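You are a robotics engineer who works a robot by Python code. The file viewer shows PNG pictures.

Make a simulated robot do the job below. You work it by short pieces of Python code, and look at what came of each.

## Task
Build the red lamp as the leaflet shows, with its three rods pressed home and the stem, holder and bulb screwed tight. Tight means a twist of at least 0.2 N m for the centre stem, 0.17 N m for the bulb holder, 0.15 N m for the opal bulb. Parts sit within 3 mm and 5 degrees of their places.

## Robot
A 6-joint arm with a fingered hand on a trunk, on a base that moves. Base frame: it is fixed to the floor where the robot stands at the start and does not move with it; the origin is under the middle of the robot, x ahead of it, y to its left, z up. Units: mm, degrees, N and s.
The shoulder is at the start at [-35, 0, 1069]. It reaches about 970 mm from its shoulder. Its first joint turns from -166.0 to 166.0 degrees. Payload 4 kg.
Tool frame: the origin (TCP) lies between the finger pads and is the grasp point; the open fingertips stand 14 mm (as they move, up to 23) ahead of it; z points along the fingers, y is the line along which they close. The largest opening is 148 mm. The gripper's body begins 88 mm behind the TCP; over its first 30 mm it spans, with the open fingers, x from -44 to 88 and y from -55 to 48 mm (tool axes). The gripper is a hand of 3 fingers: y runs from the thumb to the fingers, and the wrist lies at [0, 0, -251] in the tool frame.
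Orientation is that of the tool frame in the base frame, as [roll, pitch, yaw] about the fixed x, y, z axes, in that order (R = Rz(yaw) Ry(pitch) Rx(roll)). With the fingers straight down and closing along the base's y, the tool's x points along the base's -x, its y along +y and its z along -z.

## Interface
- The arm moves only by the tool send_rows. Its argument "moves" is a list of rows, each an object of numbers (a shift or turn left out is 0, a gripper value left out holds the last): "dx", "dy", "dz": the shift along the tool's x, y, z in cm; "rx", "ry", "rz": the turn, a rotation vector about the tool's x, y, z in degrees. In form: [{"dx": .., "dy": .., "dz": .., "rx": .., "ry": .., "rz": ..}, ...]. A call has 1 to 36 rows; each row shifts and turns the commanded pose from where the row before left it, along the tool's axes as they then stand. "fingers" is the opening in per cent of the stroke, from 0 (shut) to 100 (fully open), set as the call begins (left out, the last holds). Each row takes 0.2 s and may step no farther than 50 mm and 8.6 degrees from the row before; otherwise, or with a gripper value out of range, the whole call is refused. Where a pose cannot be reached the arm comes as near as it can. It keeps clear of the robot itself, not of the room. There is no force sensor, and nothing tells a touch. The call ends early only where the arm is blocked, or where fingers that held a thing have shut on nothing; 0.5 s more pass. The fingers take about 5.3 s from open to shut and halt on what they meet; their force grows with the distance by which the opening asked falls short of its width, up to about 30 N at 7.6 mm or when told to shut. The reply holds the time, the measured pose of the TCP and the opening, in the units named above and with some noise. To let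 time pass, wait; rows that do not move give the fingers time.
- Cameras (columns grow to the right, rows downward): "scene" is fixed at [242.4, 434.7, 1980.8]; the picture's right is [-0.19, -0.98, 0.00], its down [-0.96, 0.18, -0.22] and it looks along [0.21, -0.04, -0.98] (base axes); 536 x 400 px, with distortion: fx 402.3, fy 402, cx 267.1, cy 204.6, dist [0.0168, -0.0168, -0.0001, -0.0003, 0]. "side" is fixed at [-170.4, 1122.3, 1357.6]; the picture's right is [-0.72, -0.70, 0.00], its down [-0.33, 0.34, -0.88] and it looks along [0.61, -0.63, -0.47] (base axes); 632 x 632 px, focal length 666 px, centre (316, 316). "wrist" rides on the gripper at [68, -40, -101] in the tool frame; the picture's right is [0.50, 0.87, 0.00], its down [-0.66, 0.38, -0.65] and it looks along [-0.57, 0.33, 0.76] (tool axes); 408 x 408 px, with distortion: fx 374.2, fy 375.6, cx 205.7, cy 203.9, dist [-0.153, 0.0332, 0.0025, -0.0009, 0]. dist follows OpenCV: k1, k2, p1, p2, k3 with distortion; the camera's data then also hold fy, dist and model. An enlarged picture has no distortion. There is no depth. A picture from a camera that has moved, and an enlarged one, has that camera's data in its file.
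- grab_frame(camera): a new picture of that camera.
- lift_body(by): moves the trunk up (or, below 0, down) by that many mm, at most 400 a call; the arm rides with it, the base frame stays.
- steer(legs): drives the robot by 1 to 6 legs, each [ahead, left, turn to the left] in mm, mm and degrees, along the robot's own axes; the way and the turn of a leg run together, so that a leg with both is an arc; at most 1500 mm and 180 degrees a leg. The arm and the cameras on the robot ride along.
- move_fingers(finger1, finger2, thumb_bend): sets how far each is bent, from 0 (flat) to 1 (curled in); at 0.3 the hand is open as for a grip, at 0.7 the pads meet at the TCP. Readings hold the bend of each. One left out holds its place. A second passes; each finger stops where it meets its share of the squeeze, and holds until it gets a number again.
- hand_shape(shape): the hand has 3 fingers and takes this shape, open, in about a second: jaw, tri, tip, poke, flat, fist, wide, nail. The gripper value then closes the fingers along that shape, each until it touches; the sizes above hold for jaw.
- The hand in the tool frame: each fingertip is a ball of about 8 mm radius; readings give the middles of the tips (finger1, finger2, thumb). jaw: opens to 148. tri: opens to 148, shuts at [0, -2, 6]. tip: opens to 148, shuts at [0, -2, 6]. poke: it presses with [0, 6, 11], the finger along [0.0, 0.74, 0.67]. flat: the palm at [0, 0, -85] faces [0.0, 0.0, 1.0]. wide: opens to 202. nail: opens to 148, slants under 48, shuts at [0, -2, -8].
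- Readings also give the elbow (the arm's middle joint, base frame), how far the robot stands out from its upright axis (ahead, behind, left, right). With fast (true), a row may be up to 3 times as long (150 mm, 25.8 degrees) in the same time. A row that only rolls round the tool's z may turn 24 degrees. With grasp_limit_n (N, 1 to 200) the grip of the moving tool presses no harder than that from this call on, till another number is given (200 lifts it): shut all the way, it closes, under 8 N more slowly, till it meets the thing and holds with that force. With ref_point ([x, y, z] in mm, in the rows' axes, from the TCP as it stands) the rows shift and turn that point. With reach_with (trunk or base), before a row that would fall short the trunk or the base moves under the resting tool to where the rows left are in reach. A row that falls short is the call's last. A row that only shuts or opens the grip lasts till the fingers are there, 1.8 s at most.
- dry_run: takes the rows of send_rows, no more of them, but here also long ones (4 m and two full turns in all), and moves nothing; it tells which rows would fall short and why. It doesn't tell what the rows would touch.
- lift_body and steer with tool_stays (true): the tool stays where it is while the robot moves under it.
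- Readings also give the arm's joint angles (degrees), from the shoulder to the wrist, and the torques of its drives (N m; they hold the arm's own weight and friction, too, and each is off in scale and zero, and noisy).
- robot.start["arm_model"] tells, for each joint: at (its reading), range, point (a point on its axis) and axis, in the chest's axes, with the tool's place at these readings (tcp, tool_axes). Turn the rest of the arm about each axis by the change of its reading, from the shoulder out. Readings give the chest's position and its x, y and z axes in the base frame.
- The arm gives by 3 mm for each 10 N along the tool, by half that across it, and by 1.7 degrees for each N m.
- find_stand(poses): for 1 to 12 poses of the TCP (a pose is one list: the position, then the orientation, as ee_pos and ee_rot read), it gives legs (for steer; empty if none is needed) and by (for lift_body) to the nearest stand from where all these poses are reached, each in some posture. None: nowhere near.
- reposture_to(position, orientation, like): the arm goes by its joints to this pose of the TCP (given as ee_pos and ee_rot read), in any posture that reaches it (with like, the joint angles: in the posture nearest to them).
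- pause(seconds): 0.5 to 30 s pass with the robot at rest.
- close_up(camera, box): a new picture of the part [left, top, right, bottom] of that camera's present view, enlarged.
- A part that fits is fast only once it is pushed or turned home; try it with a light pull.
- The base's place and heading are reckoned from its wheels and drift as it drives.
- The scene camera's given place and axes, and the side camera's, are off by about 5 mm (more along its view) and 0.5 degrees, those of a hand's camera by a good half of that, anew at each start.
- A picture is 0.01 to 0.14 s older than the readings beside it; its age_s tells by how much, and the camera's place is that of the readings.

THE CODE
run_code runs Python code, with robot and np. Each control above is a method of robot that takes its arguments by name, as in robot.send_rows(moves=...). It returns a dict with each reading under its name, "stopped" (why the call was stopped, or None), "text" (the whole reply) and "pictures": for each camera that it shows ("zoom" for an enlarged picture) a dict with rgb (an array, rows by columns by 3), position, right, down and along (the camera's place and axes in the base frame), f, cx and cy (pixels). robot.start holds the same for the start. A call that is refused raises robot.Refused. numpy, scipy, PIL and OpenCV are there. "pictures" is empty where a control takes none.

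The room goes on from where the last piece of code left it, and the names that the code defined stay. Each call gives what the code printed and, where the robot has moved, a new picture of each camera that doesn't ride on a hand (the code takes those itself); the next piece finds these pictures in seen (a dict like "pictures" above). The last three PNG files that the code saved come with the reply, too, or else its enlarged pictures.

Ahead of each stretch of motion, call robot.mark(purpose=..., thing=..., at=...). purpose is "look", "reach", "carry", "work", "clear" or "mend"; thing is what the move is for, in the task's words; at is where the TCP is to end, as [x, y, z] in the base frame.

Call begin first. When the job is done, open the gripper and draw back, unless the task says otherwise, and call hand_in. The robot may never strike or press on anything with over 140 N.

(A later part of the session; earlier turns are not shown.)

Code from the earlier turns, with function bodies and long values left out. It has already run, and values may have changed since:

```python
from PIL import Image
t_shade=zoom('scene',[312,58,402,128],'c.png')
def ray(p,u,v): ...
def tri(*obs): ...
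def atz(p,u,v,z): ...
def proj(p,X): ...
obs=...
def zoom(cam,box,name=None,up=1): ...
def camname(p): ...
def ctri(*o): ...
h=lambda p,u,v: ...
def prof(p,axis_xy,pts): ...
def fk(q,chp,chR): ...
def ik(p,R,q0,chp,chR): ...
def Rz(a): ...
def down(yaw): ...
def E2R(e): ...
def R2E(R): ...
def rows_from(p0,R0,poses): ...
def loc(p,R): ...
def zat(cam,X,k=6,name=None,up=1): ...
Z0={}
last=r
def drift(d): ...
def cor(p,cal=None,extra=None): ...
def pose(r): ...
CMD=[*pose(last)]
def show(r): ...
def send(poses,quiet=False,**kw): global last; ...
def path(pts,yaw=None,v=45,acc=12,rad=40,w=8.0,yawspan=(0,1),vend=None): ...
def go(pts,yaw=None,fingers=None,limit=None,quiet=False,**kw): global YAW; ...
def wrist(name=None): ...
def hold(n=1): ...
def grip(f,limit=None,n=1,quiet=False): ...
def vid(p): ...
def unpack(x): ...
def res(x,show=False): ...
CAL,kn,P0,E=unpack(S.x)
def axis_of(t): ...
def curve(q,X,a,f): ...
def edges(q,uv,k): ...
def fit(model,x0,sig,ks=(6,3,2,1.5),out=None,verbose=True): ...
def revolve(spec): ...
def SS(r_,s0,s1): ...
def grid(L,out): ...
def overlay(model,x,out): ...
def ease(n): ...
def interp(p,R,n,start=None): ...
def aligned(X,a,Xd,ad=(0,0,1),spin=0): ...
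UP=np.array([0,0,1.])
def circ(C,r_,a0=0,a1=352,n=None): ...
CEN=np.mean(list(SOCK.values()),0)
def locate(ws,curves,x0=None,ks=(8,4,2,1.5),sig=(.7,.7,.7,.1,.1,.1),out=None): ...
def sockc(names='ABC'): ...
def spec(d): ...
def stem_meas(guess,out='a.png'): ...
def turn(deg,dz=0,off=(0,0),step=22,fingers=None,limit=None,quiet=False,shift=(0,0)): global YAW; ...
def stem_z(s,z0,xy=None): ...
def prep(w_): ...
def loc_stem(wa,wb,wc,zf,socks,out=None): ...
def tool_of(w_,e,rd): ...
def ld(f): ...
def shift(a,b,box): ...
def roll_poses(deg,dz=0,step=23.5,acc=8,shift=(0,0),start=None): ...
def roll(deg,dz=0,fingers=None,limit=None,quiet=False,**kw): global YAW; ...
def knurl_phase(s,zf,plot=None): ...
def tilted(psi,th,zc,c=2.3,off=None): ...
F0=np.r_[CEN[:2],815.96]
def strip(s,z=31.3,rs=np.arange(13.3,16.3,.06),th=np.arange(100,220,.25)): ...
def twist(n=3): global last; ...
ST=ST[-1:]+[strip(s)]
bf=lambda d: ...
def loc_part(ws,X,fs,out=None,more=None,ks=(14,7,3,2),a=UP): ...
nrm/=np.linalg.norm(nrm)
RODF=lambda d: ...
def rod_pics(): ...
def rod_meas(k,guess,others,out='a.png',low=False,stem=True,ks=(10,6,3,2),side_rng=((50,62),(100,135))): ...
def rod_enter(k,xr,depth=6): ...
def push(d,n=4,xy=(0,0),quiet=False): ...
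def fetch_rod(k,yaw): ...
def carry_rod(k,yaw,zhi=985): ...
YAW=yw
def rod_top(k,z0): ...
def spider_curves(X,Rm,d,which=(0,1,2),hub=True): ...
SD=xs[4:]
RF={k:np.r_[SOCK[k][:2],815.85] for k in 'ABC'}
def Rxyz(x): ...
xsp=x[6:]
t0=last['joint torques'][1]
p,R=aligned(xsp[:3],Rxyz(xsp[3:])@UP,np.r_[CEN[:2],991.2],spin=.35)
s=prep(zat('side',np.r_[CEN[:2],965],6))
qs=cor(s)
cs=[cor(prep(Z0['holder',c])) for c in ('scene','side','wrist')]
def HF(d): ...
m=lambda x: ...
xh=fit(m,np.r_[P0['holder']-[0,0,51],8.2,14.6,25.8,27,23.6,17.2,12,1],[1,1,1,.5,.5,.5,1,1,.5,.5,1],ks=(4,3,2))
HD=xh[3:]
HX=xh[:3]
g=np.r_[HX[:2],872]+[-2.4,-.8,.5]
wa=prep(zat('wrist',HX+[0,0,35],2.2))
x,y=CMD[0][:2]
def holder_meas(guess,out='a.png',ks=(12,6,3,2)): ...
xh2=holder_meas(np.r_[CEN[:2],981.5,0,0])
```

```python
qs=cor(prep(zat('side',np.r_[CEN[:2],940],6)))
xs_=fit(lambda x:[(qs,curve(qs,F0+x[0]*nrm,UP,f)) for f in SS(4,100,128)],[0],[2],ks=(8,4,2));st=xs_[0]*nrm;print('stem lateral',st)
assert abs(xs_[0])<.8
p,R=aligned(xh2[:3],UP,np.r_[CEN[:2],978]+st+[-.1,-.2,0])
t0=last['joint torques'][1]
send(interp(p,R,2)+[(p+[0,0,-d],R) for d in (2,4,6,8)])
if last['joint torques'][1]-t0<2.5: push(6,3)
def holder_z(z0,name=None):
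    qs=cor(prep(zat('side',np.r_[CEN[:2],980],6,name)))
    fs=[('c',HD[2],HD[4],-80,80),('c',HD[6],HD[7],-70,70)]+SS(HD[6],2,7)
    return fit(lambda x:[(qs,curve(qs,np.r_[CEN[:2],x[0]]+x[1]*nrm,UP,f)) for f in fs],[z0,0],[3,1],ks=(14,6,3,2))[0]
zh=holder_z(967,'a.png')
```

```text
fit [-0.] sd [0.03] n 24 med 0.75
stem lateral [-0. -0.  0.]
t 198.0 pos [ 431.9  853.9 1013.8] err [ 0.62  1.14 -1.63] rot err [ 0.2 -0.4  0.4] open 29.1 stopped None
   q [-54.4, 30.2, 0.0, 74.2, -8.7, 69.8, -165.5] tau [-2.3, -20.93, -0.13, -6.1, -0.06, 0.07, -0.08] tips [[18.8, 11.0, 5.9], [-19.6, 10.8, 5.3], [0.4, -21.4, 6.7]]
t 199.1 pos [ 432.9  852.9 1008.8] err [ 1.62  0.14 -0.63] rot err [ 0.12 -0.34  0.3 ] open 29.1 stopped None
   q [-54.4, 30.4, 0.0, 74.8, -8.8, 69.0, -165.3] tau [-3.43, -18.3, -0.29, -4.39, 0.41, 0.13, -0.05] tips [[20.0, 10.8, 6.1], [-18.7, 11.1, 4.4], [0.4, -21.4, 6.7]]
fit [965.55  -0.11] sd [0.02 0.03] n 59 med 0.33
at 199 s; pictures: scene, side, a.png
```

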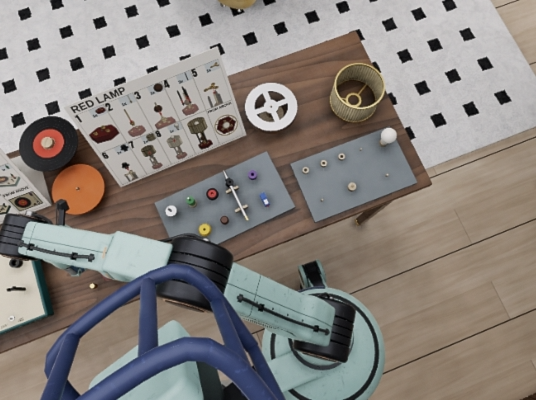

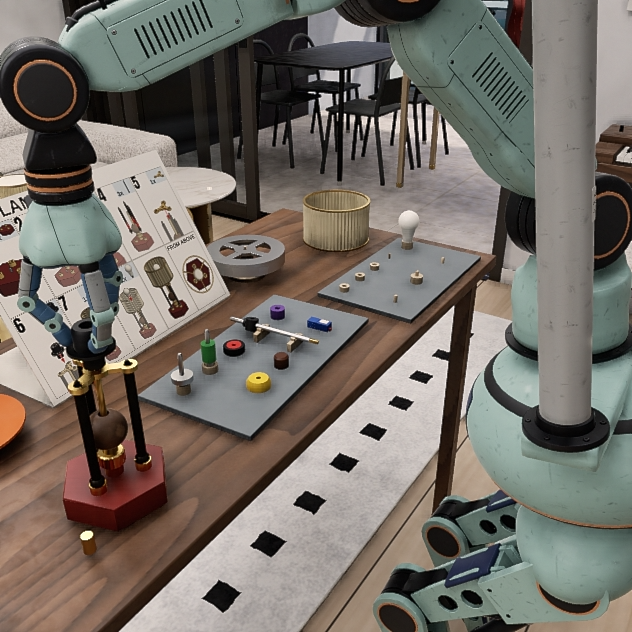

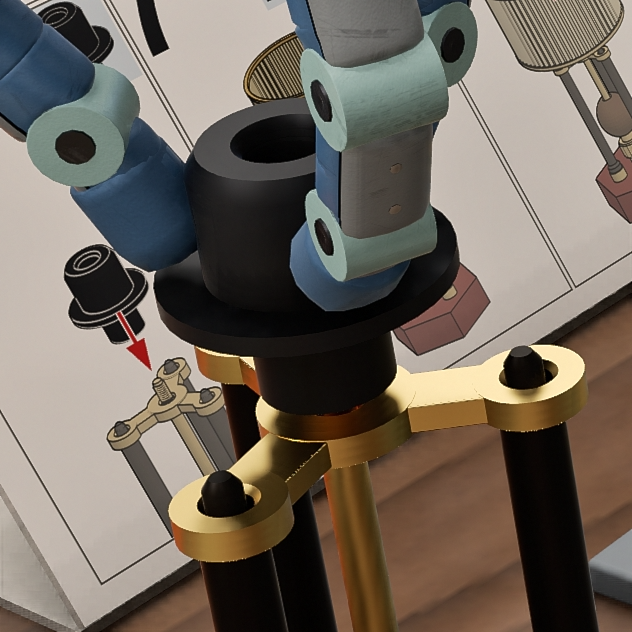

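```python
robot.mark(purpose='work',thing='bulb holder',at=[431,852,1006])
ps=roll_poses(331,dz=-1.5);ps=[(p+np.array([.2,-.8,0])*min(1,(i+1)/7),R) for i,(p,R) in enumerate(ps)];send(ps);YAW-=331
z=holder_z(zh-1.1,'a.png');print('sunk',zh-z);dz1=zh-z;zh=z
if dz1>.7:
    roll(-332,dz=1.5,fingers=29,quiet=True)
    roll(332,dz=-1.15,fingers=0,limit=16)
    z=holder_z(zh-1.1,'a.png');print('sunk',zh-z);zh=z
```

```text
t 202.9 pos [ 431.7  852.6 1007.2] err [ 0.22  0.64 -0.73] rot err [ 0.27 -0.24  0.  ] open 29.1 stopped None
   q [-54.3, 30.4, 0.0, 74.9, -8.5, 68.9, 165.6] tau [-2.91, -17.61, -0.22, -3.95, 0.08, 0.34, -0.01] tips [[18.9, 10.8, 4.5], [-18.7, 11.1, 4.4], [0.4, -21.4, 6.7]]
fit [964.69  -0.11] sd [0.02 0.03] n 60 med 0.39
sunk 0.8613971248138341
t 212.4 pos [ 430.8  852.3 1006.6] err [-0.68  0.34 -1.68] rot err [ 0.  -0.   0.2] open 29.7 stopped None
   q [-54.2, 30.6, 0.0, 74.7, -8.5, 69.0, 165.6] tau [-2.89, -20.1, 0.07, -6.83, -0.19, -0.3, -0.03] tips [[20.4, 11.4, 5.0], [-19.2, 10.1, 6.2], [-0.1, -21.9, 4.7]]
fit [963.8    0.13] sd [0.02 0.03] n 57 med 0.34
sunk 0.8806323336576725
at 212 s; pictures: scene, side, a.png
```

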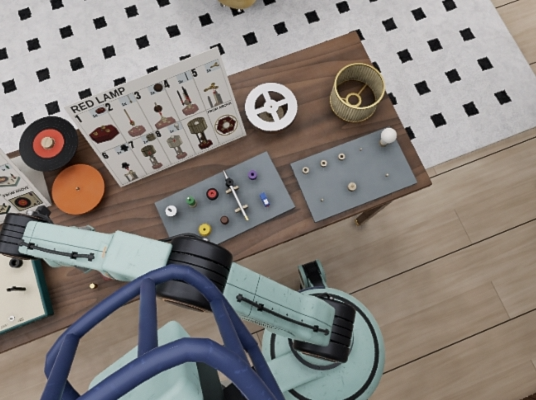

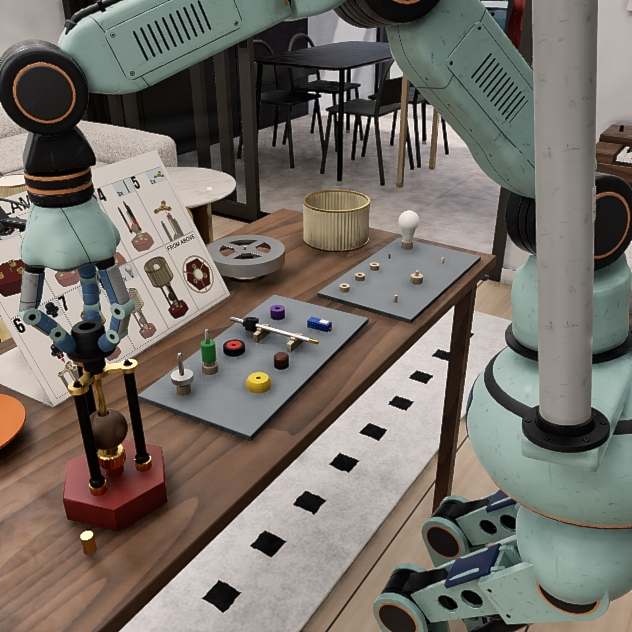

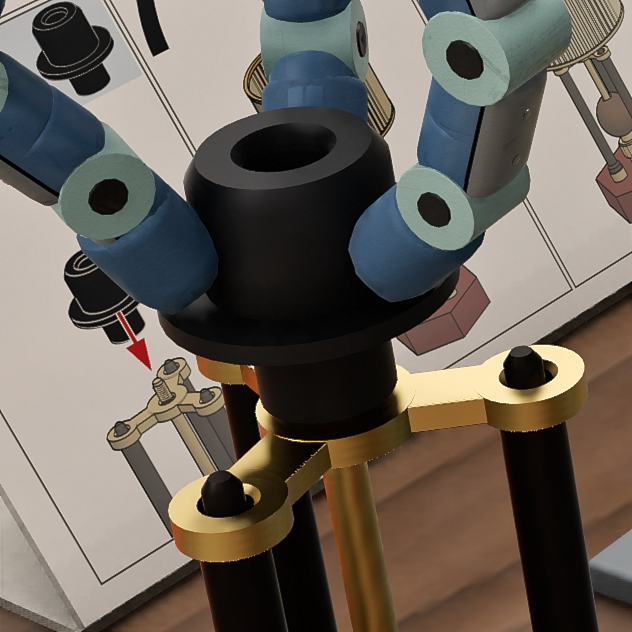

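```python
roll(-332,fingers=29,quiet=True)
roll(332,dz=-.9,fingers=0,limit=9)
z=holder_z(zh-.9,'a.png');print('sunk',zh-z);zh=z
if last['joint torques'][6]<.03:
    roll(-332,fingers=29,quiet=True)
    roll(240,dz=-.65,fingers=0,limit=9)
    z=holder_z(zh-.6,'a.png');print('sunk',zh-z);zh=z
zat('side',np.r_[CEN[:2],964],14,'b.png');print(YAW)
```

```text
t 221.8 pos [ 432.7  852.8 1005.1] err [ 1.22  0.84 -2.28] rot err [-0.03 -0.2   0.2 ] open 30.1 stopped None
   q [-54.2, 30.6, 0.0, 75.0, -8.7, 68.7, 165.4] tau [-2.49, -20.25, -0.23, -5.6, -0.03, 0.07, -0.06] tips [[19.1, 11.0, 6.4], [-19.4, 12.2, 4.7], [-0.2, -21.6, 6.0]]
fit [962.9   -0.12] sd [0.02 0.03] n 60 med 0.55
sunk 0.9087716015823162
t 230.5 pos [ 430.8  851.6 1003.3] err [-0.68 -0.36 -3.43] rot err [-0.21 -0.08  0.1 ] open 29.0 stopped None
   q [-54.3, 30.8, 0.0, 74.8, -8.6, 69.1, 73.6] tau [-2.4, -21.42, 0.02, -6.26, -0.07, 0.2, -0.07] tips [[20.0, 11.4, 6.3], [-20.0, 11.1, 5.4], [-0.1, -21.4, 6.0]]
fit [962.3   -0.05] sd [0.02 0.03] n 60 med 0.39
sunk 0.5910942486220847
-96
at 230 s; pictures: scene, side, a.png, b.png
```

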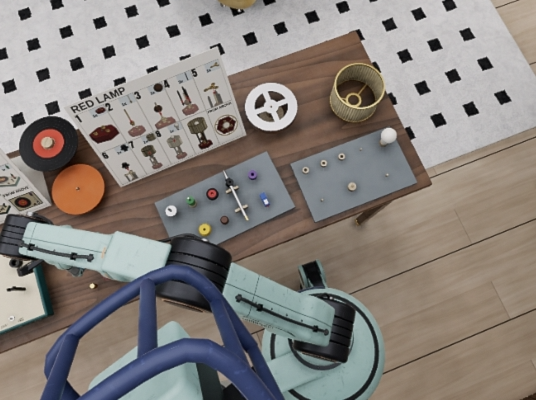

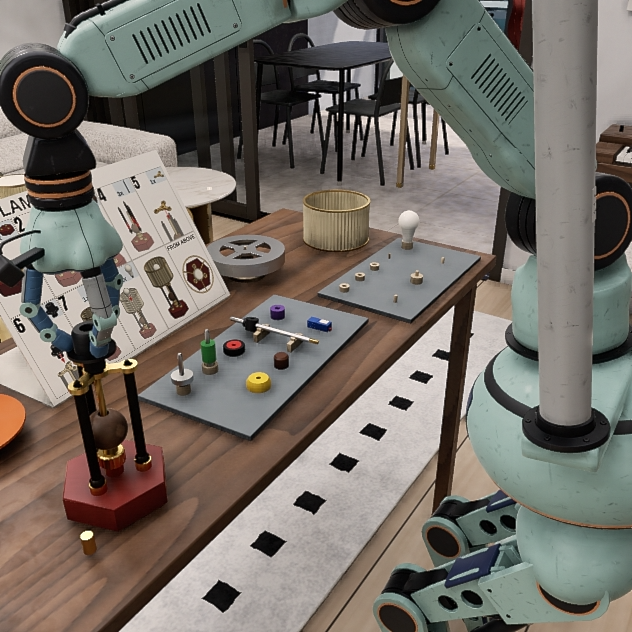

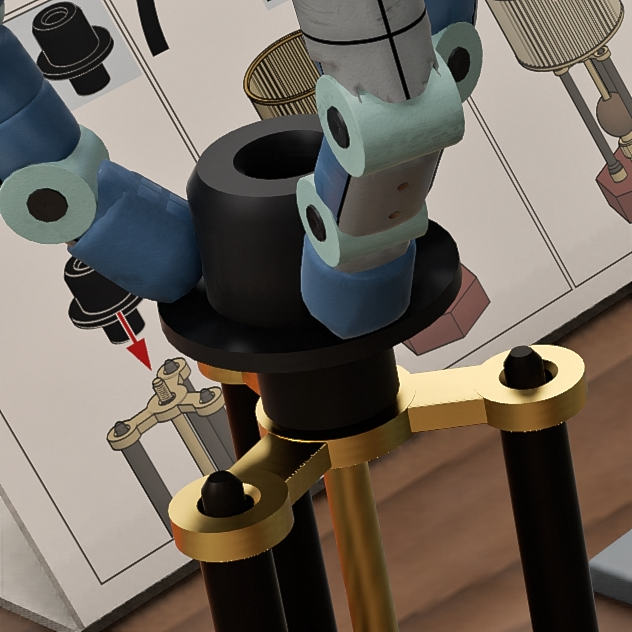

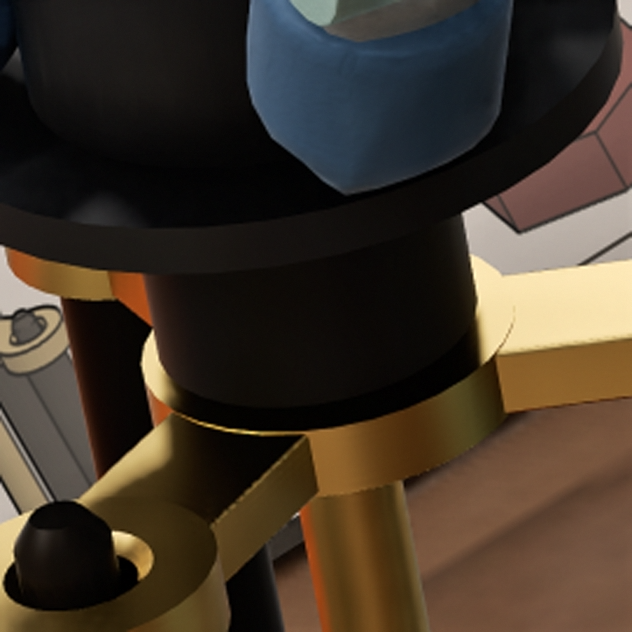

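```python
def j7(): return last['joint angles'][6]
def seat(steps,thr=.03):
    for d in steps:
        if j7()+d>168: return False
        roll(d,dz=-d/360,quiet=True,acc=16);print('j7',j7(),'tau',last['joint torques'][6],last['fingertips'])
        if last['joint torques'][6]>thr: return True
    return False
ok=seat([46,46])
zh=holder_z(zh-.25,'a.png')
if not ok:
    roll(-300,fingers=29,quiet=True)
    roll(46,dz=-.12,fingers=0,limit=9,acc=16)
    ok=last['joint torques'][6]>.03 or seat([32]*7)
    zh=holder_z(zh-.3,'a.png')
print(ok,YAW,zh)
```

```text
j7 119.6 tau -0.1 [[20.0, 11.4, 6.3], [-20.0, 11.1, 5.4], [-0.1, -21.4, 6.0]]
j7 165.5 tau -0.06 [[20.0, 11.4, 6.3], [-20.0, 11.1, 5.4], [-0.1, -21.4, 6.0]]
fit [961.96  -0.28] sd [0.02 0.03] n 60 med 0.47
t 238.9 pos [ 431.3  852.9 1002.6] err [-0.18  0.94 -3.75] rot err [-0.18  0.08 -0.  ] open 29.0 stopped None
   q [-54.1, 30.9, 0.0, 74.8, -8.6, 69.0, -88.4] tau [-2.57, -21.92, -0.12, -7.23, -0.04, -0.24, -0.09] tips [[20.5, 11.0, 5.9], [-19.0, 12.6, 4.8], [0.1, -22.4, 6.3]]
j7 -56.7 tau -0.08 [[20.5, 11.0, 5.9], [-19.0, 12.6, 4.8], [0.1, -22.4, 6.3]]
j7 -24.7 tau 0.14 [[20.8, 9.1, 6.1], [-18.9, 13.0, 4.9], [0.1, -22.4, 6.3]]
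fit [961.62  -0.11] sd [0.02 0.03] n 59 med 0.47
True 2 961.6189377087034
at 241 s; pictures: scene, side, a.png
```

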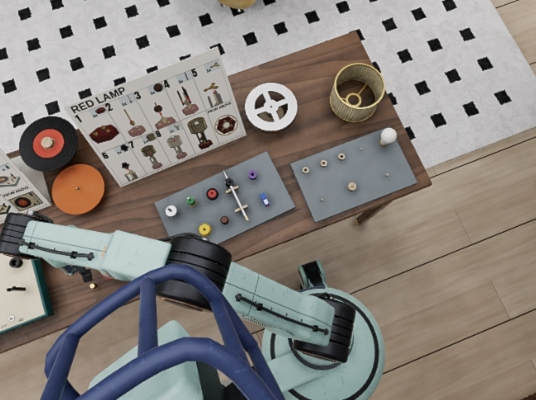

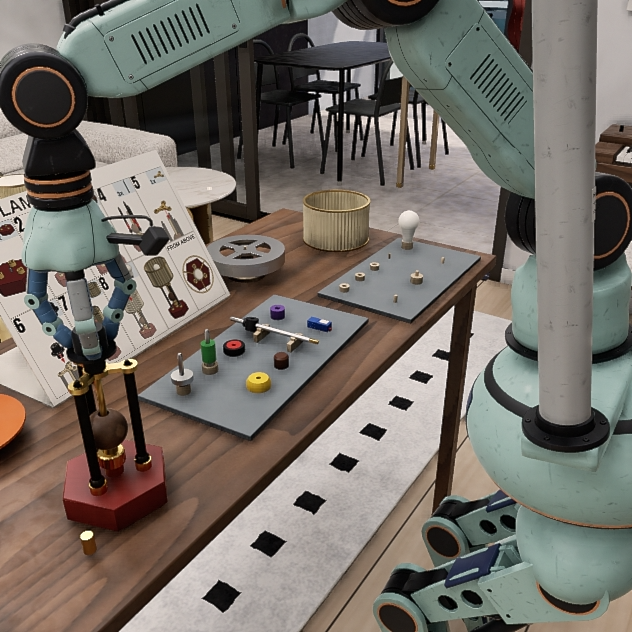

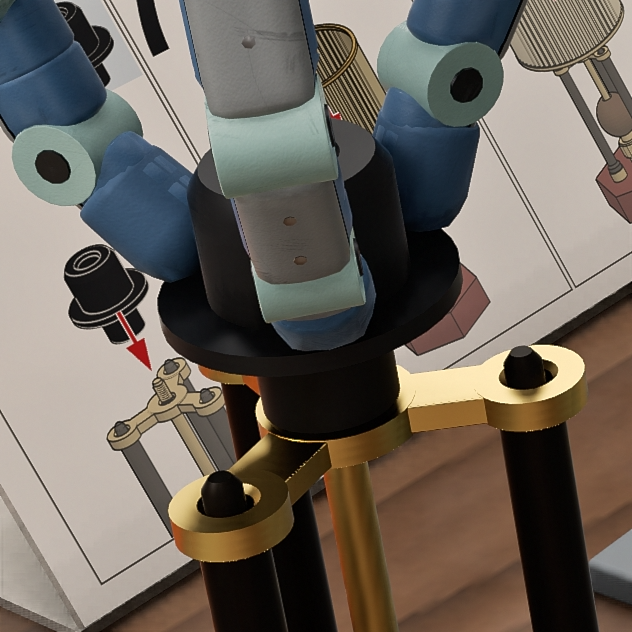

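```python
k0=zat('side',(430,851,845),6)
ps=hold()+roll_poses(7,acc=4);YAW-=7
send(ps,fingers=0,grasp_limit_n=22)
twist(2)
k1=zat('side',(430,851,845),6,'b.png')
Image.fromarray(np.vstack([ST[-1],strip(k0),strip(k1)])).resize((960,300)).save('c.png')
```

```text
t 241.7 pos [ 432.   851.8 1002.7] err [ 0.52 -0.16 -3.47] rot err [-0.2   0.02  0.9 ] open 28.9 stopped None
   q [-54.1, 30.8, 0.0, 74.9, -8.5, 68.9, -18.3] tau [-3.23, -22.71, -0.32, -7.29, 0.17, -0.29, 0.25] tips [[20.0, 9.6, 6.1], [-18.9, 13.0, 4.9], [-0.3, -20.8, 6.1]]
tau7 [0.25, 0.24, 0.21] net 0.308
at 243 s; pictures: scene, side, b.png, c.png
```

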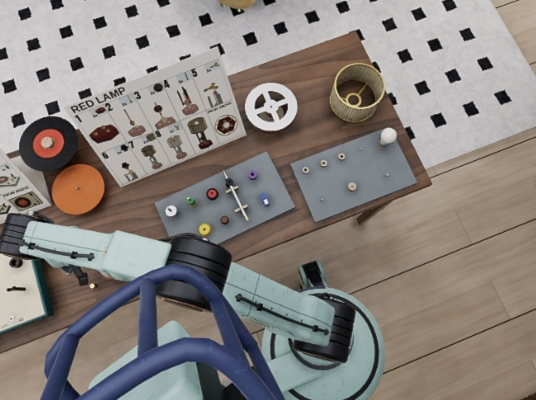

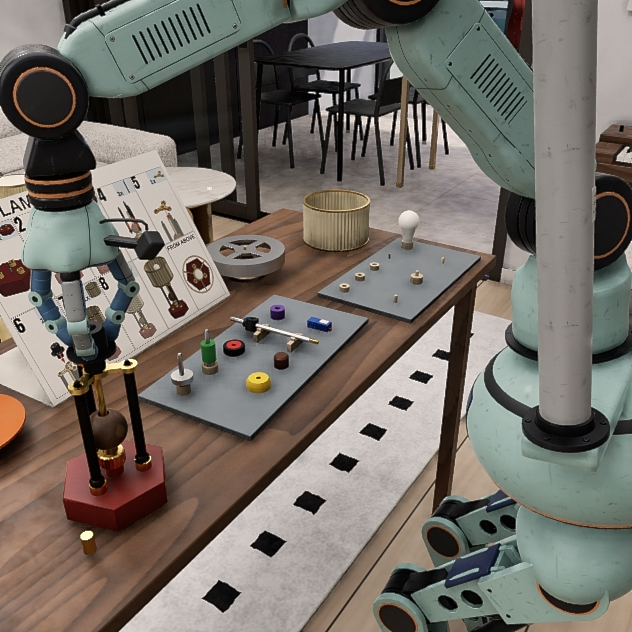

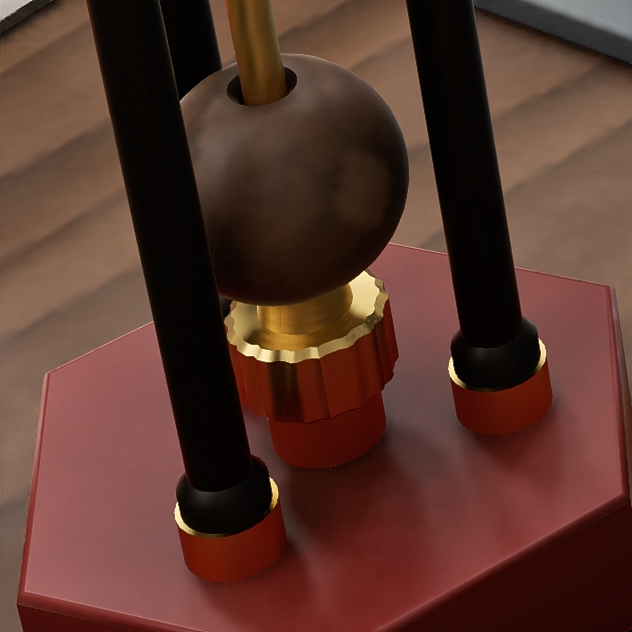

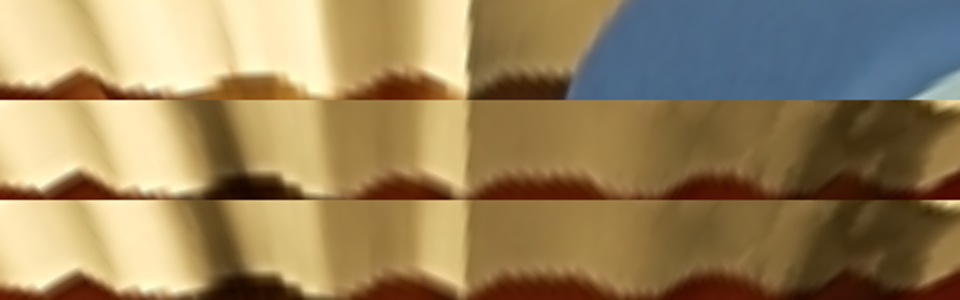

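```python
qt,qs=cor(prep(Z0['shade','scene'])),cor(prep(zat('side',(799,51,830),6)));q0=cor(prep(t_shade))
c0=ctri(*obs['shade'])[0];print(c0)
hub=atz(q0,249,240,786);print('hub',hub,'spokes',[np.degrees(np.arctan2(*(atz(q0,u,v,786)-hub)[1::-1])) for u,v in [(320,152),(182,230)]])
def spokes(X,Rm,r0,r1,w=1.6,which=(0,1,2)): return [X+np.c_[np.linspace(r0,r1,10),np.full(10,s_*w),np.zeros(10)]@(Rm@Rz(120*i)).T for i in which for s_ in (1,-1)]
def m(x):
    X=x[:3];H=np.r_[x[:2],x[3]]
    return [(q,circ(X,rr,n=90)) for q in (qt,qs) for rr in x[4:6]]+[(qt,curve(qt,H,UP,('c',x[6],0,70,290))),(qt,curve(qt,H,UP,('c',x[7],0,-100,100)))]+[(qt,c) for c in spokes(H,Rz(x[8]),28,66,x[9],(0,))+spokes(H,Rz(x[8]),27,38,x[9],(1,))]+[(qs,curve(qs,np.r_[x[:2],x[10]],UP,('c',x[4],0,-80,80)))]
xs=fit(m,np.r_[c0,786,76,70.5,25,18.5,-49,1.6,783],[2,2,2,1,2,2,2,2,4,.5,2],ks=(6,3,2));overlay(m,xs,'a.png');SH=xs.copy()
ps,_=path([(CMD[0][0],CMD[0][1],1060),(600,300,1030),(SH[0]-2,SH[1],935),(SH[0]-2,SH[1],900)],yaw=-20,rad=[(30,60),(150,120),(90,25)])
print(len(ps),robot.dry_run(moves=rows_from(*CMD,ps+[(np.array([SH[0]-2,SH[1],868]),ps[-1][1])]))['text'])
```

```text
[800.07  52.77 872.29]
hub [797.07  53.94 786.  ] spokes [np.float64(-49.06710809477796), np.float64(69.72683764001346)]
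fit [800.9   52.66 872.53 780.7   76.11  71.02  25.34  18.03 -49.49   1.93 783.2 ] sd [0.04 0.03 0.04 0.14 0.03 0.03 0.07 0.07 0.07 0.05 0.06] n 385 med 0.23
26 every row is in reach
fingertips at the last pose, as now bent (base frame): [[788.0, 70.0, 861.0], [823.0, 59.0, 862.0], [795.0, 34.0, 861.0]]
at 243 s; pictures: scene, side, a.png
```

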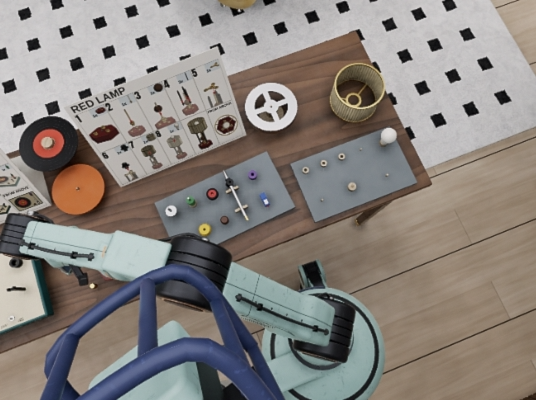

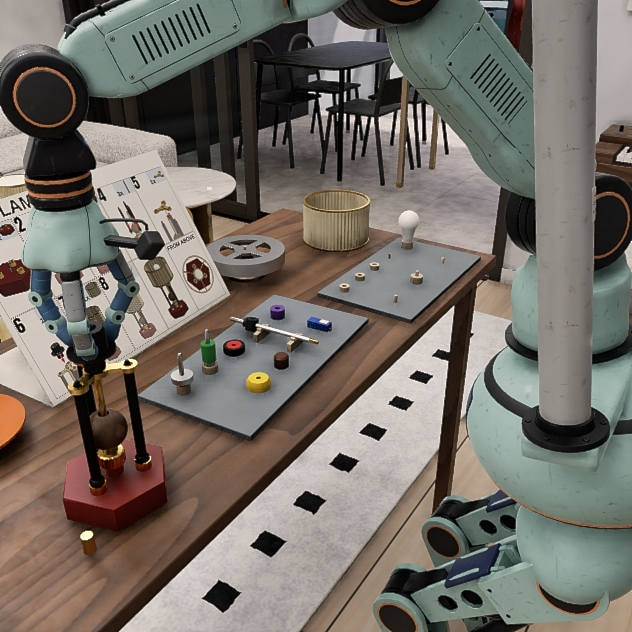

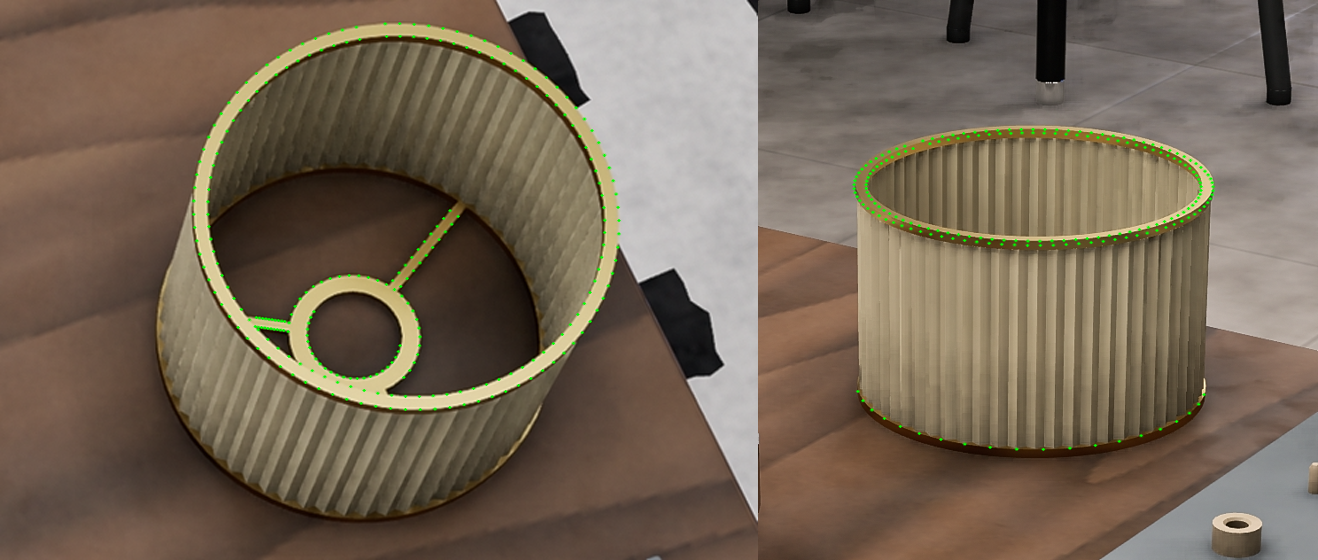

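```python
xs=fit(m,np.r_[800,53,874.6,783.5,76.1,71,25.3,18.1,-49.5,1.9,781],[2,2,2,2,2,2,2,2,4,.5,2],ks=(3,2,1.5));SH=xs.copy();overlay(m,xs,'c.png')
robot.mark(purpose='clear',thing='bulb holder',at=[431,852,1050])
grip(29,quiet=True)
robot.mark(purpose='reach',thing='shade',at=[float(SH[0]),float(SH[1]),872])
g=np.r_[SH[:2],0]+[-1,-1,0]
go([(CMD[0][0],CMD[0][1],1065),(575,300,1030),g+[0,0,935],g+[0,0,906]],yaw=40.5,rad=[(30,60),(150,120),(90,22)],acc=10,fingers=100,yawspan=(.1,.85))
last=robot.hand_shape(shape='wide');show(last);print(last['chest position'])
w18=wrist('a.png');zat('side',(799,51,860),4,'b.png');
```

```text
fit [799.8   53.5  874.85 782.96  75.9   70.86  25.36  17.91 -49.56   1.95 779.78] sd [0.03 0.03 0.03 0.13 0.02 0.02 0.07 0.07 0.07 0.05 0.06] n 466 med 0.02
t 249.7 pos [802.2  54.9 905. ] err [ 3.4  2.4 -1. ] rot err [0.01 0.14 0.2 ] open 147.8 stopped None
   q [35.1, 58.1, 0.0, 34.8, 5.8, 79.1, -155.7] tau [2.25, -26.68, -0.17, -6.46, -0.12, 0.11, -0.01] tips [[70.9, 41.0, 5.4], [-71.4, 41.3, 6.7], [0.6, -82.2, 6.5]]
t 250.6 pos [802.1  55.3 905.3] err [ 3.3  2.8 -0.7] rot err [0.01 0.14 0.2 ] open 200.3 stopped None
   q [35.0, 58.0, 0.0, 35.0, 5.8, 79.0, -155.7] tau [2.43, -26.52, -0.21, -6.36, -0.1, 0.13, -0.07] tips [[93.4, 52.8, -9.7], [-95.3, 55.3, -12.6], [-0.8, -108.6, -14.0]]
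[125.0, 325.9, 1073.4]
at 251 s; pictures: scene, side, c.png, a.png, b.png
```

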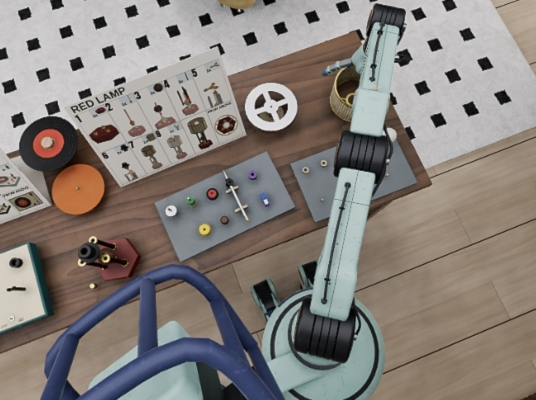

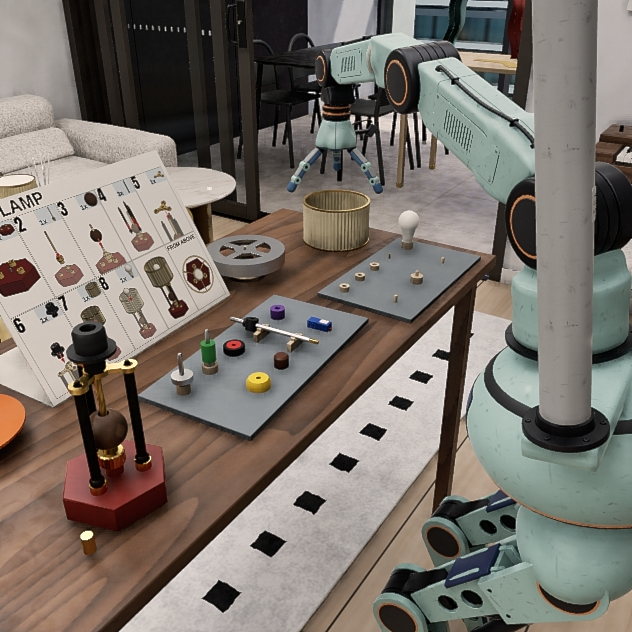

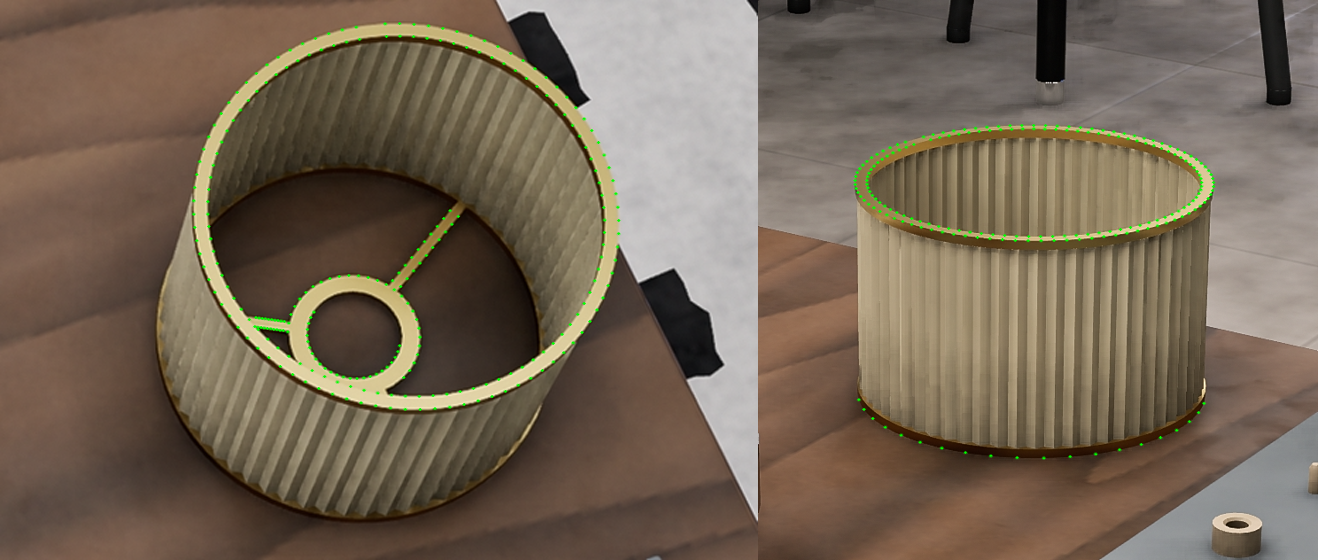

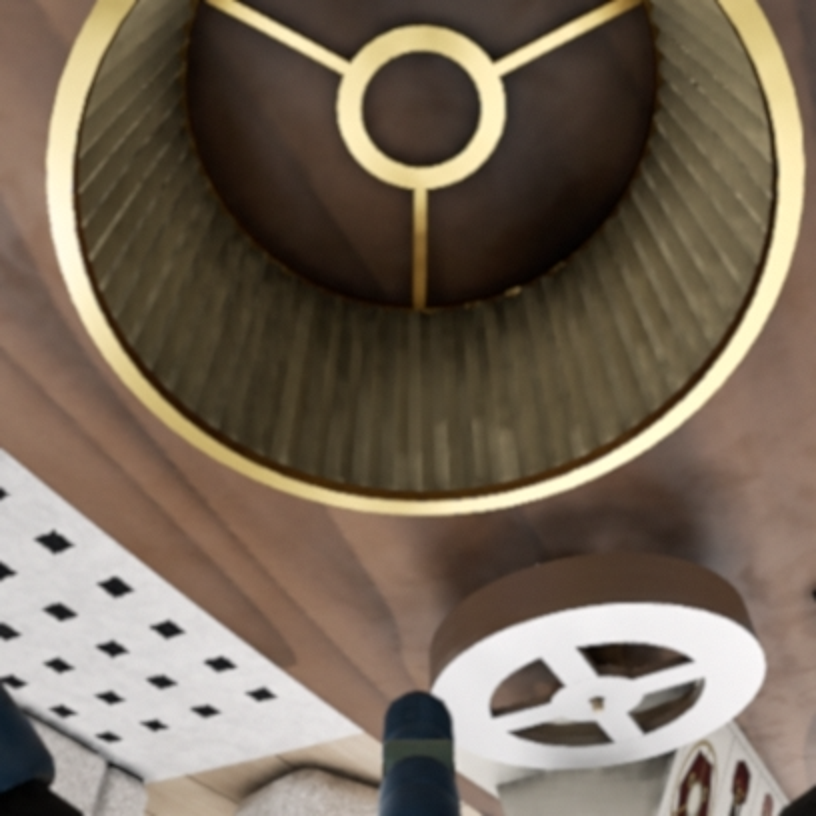

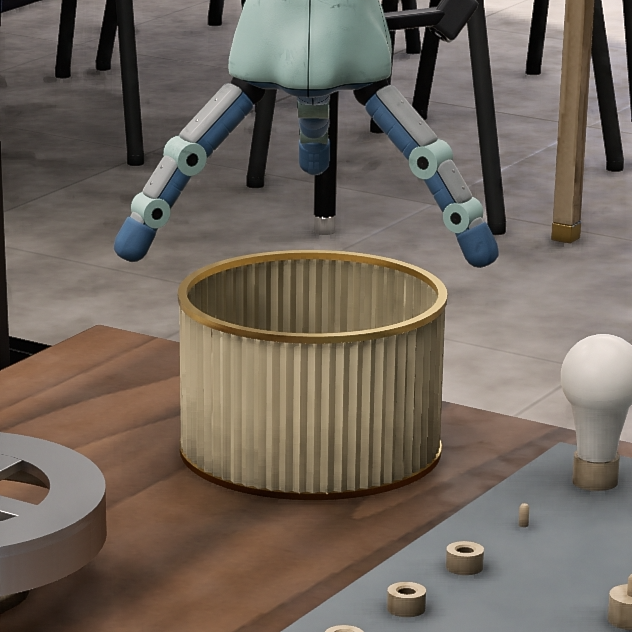

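```python
SHH=92.0
def shade_curves(q,X,Rm,d=(25.3,18.1),top=(60,300)):
    a=Rm@UP
    return [curve(q,X,a,('c',75.9,SHH,*top)),curve(q,X,a,('c',70.9,SHH,*top)),curve(q,X,a,('c',d[0],0,0,352)),curve(q,X,a,('c',d[1],0,0,352))]+spokes(X,Rm,28,62,1.9)
HUB=np.r_[SH[:2],SH[2]-SHH];wa=prep(zoom('wrist',[110,0,310,170]));prep(w18)
def m(x):
    L=[]
    for w_ in (w18,wa): q=cor(w_,extra=x[:6]);L+=[(q,c) for c in shade_curves(q,HUB,Rz(x[6]),x[7:9])]
    return L
x=fit(m,np.r_[np.zeros(6),SH[8],25.3,18.1],[3,3,3,.15,.15,.15,.3,.5,.5],ks=(10,5,3,2));overlay(m,x,'a.png');SHD=x[7:9]
T=tool_of(w18,x[:6],last);print(T[0],CMD[0]-T[0],HUB-T[0])
off=CMD[0]-T[0]
go([np.r_[SH[:2],878]+off],v=14,acc=7,fingers=83)
zat('side',(799,51,880),5,'b.png');
```

```text
fit [  0.1   -0.69   0.32  -0.27   0.06  -0.01 -49.53  25.32  18.09] sd [0.27 0.34 0.15 0.09 0.06 0.13 0.14 0.03 0.02] n 351 med 0.25
[801.69  55.33 905.54] [-2.89 -2.83  0.46] [  -1.89   -1.83 -122.7 ]
t 251.8 pos [799.6  52.3 877.9] err [ 2.69  1.64 -0.56] rot err [0.01 0.14 0.2 ] open 153.2 stopped None
   q [35.2, 59.1, 0.0, 37.4, 5.9, 75.6, -156.2] tau [2.33, -26.94, -0.14, -6.31, -0.16, -0.06, -0.05] tips [[71.1, 40.8, 3.5], [-72.0, 41.8, 3.6], [0.1, -87.8, 2.2]]
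at 252 s; pictures: scene, side, a.png, b.png
```

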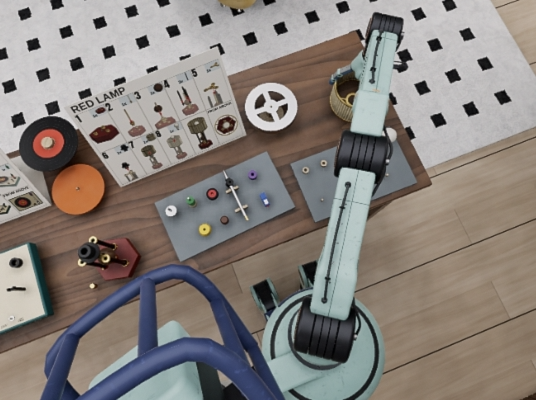

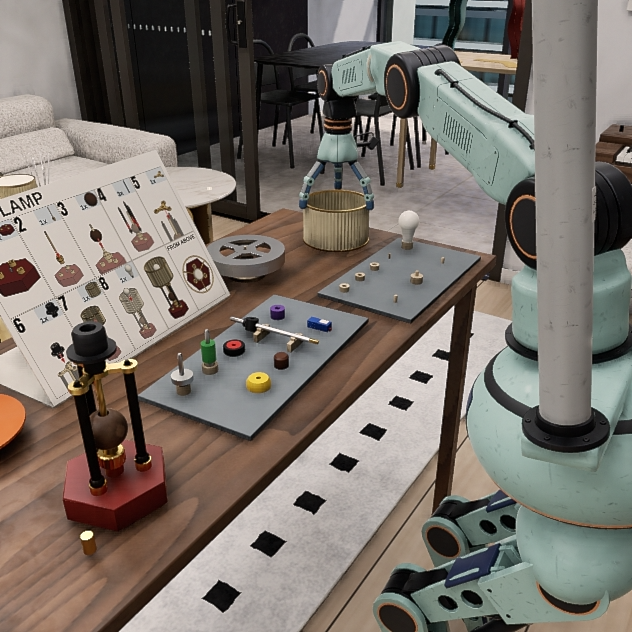

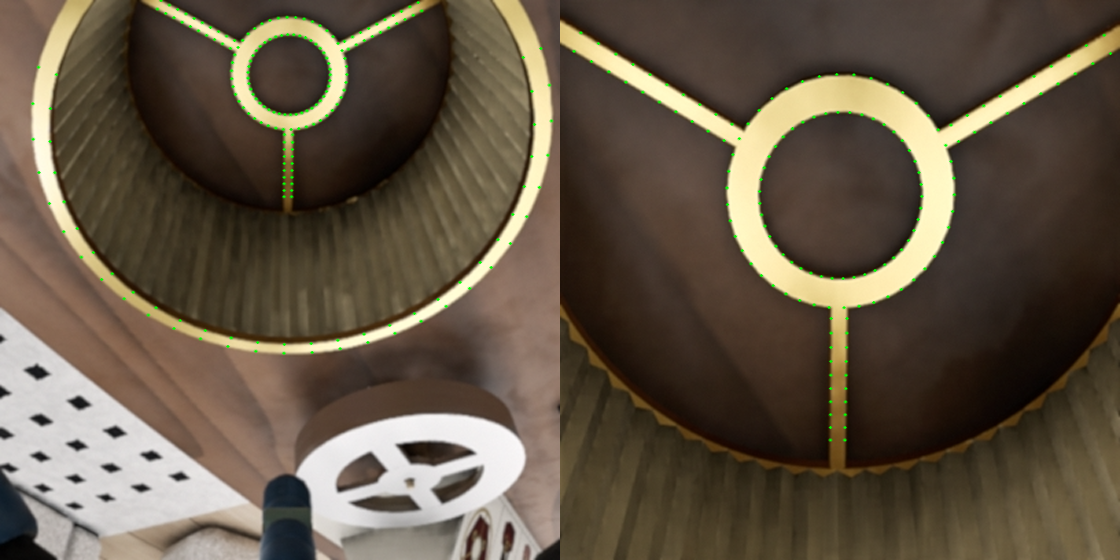

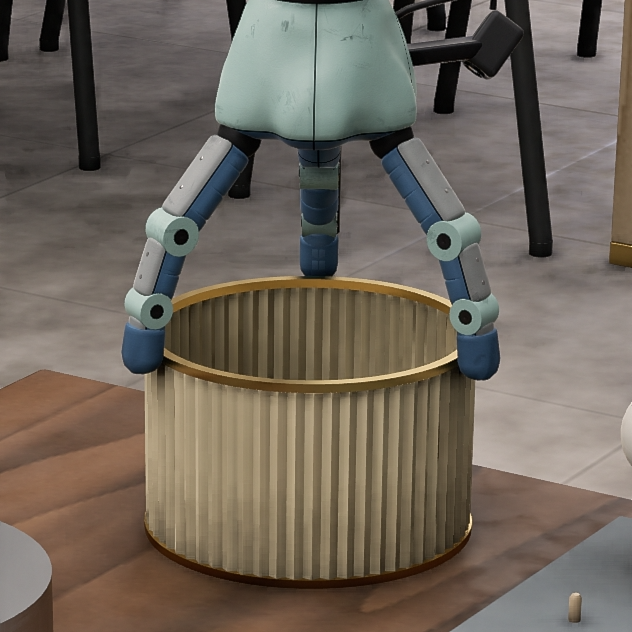

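```python
p0=CMD[0].copy();send([(p0+[0,0,-d],CMD[1]) for d in (.3,1.5,4.5,7)],fingers=87)
grip(0,limit=12,n=2)
w19=prep(wrist('a.png'));zat('side',(799,51,860),5,'b.png');
```

```text
t 253.7 pos [799.1  51.6 870.5] err [ 2.19  0.94 -0.96] rot err [0.01 0.14 0.2 ] open 176.6 stopped None
   q [35.1, 59.2, 0.0, 38.6, 5.9, 74.3, -156.2] tau [2.71, -26.64, 0.03, -6.27, -0.04, 0.05, -0.16] tips [[82.6, 47.6, -3.1], [-82.7, 47.8, -3.0], [0.7, -95.7, -2.3]]
t 255.7 pos [799.4  51.8 871.3] err [ 2.49  1.14 -0.16] rot err [-0.  -0.   0.2] open 145.4 stopped None
   q [35.1, 59.0, 0.0, 38.7, 5.9, 74.2, -156.3] tau [2.69, -25.51, -0.26, -5.89, -0.28, -0.14, -0.05] tips [[67.4, 37.6, 8.0], [-68.5, 38.7, 6.1], [-1.1, -85.7, 3.1]]
at 256 s; pictures: scene, side, a.png, b.png
```

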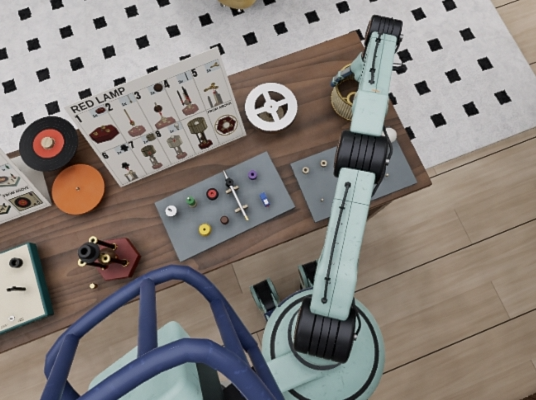

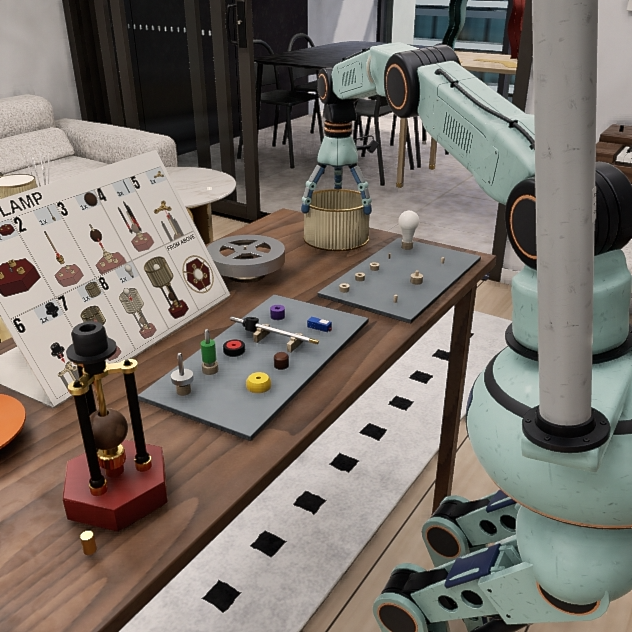

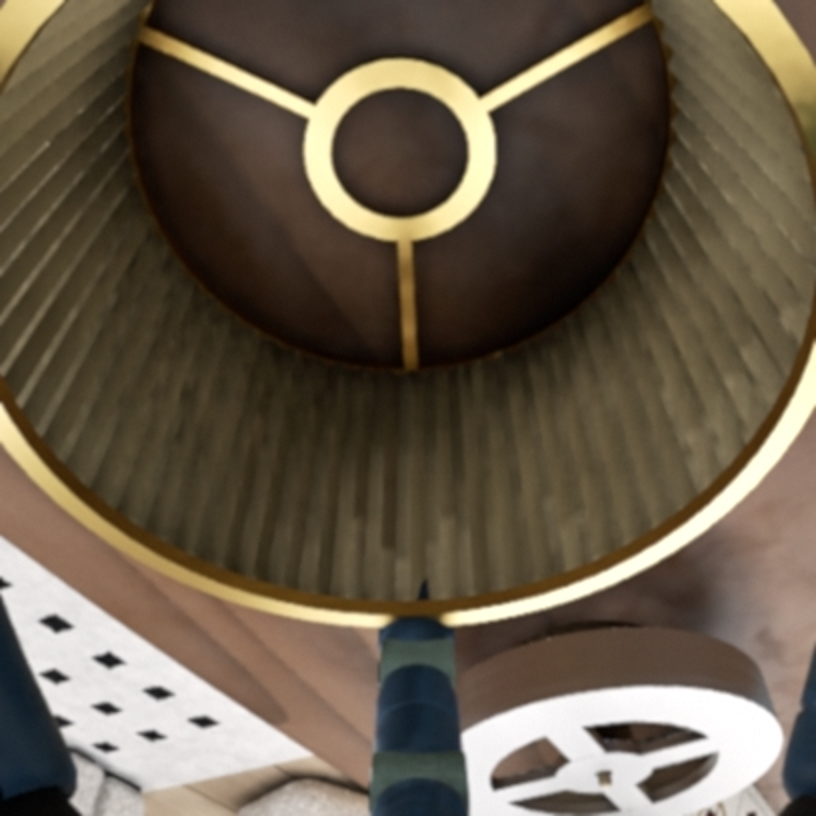

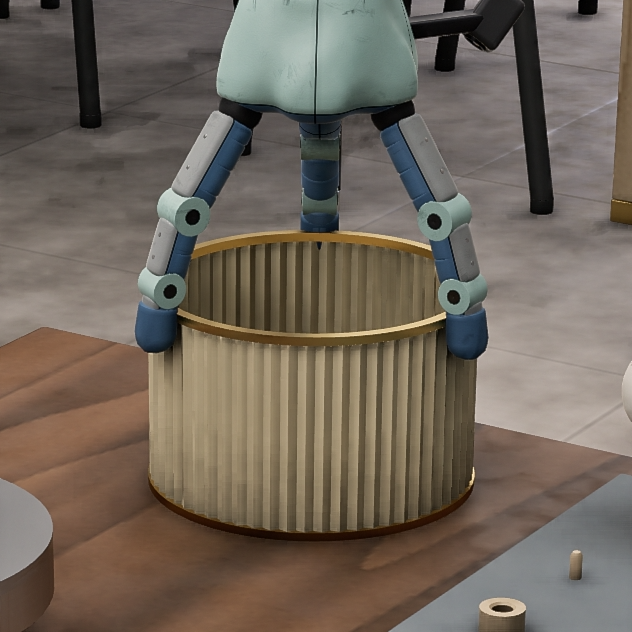

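```python
robot.mark(purpose='carry',thing='shade',at=[430.8,852.3,1080])
p0=CMD[0].copy();go([p0+[0,0,14],p0+[-14,12,36]],v=14,acc=6,rad=10)
def shade_meas(guess,ang,e=np.zeros(6),out='a.png'):
    wf=prep(wrist());wa=prep(zoom('wrist',[110,0,310,190]));qs_=[cor(wf,extra=e),cor(wa,extra=e)]
    m=lambda x:[(q,c) for q in qs_ for c in shade_curves(q,x[:3],Rxyz(x[3:]),SHD)]
    x=fit(m,np.r_[guess,0,0,ang],[5,5,5,3,3,3],ks=(12,6,3,2));overlay(m,x,out)
    T=tool_of(wf,e,last);return T[1].T@(x[:3]-T[0]),T[1].T@Rxyz(x[3:])
T=tool_of(wrist(),np.zeros(6),last)
sp,sR=shade_meas(T[0]+T[1]@[0,-5,88],-47);print(sp,sR@UP)
```

```text
t 257.3 pos [785.7  64.4 907.4] err [ 2.79  1.74 -0.06] rot err [0.01 0.14 0.2 ] open 145.3 stopped None
   q [34.9, 52.3, 0.0, 46.3, 5.9, 73.5, -156.1] tau [2.75, -25.46, -0.2, -6.91, -0.07, 0.21, -0.09] tips [[67.4, 37.6, 8.0], [-68.2, 38.0, 7.4], [-1.1, -85.7, 3.1]]
fit [790.54  61.34 817.88   0.78   0.14 -47.05] sd [0.02 0.03 0.06 0.13 0.12 0.04] n 324 med 0.25
[-0.87 -5.1  88.3 ] [ 0.01 -0.01 -1.  ]
at 257 s; pictures: scene, side, a.png
```

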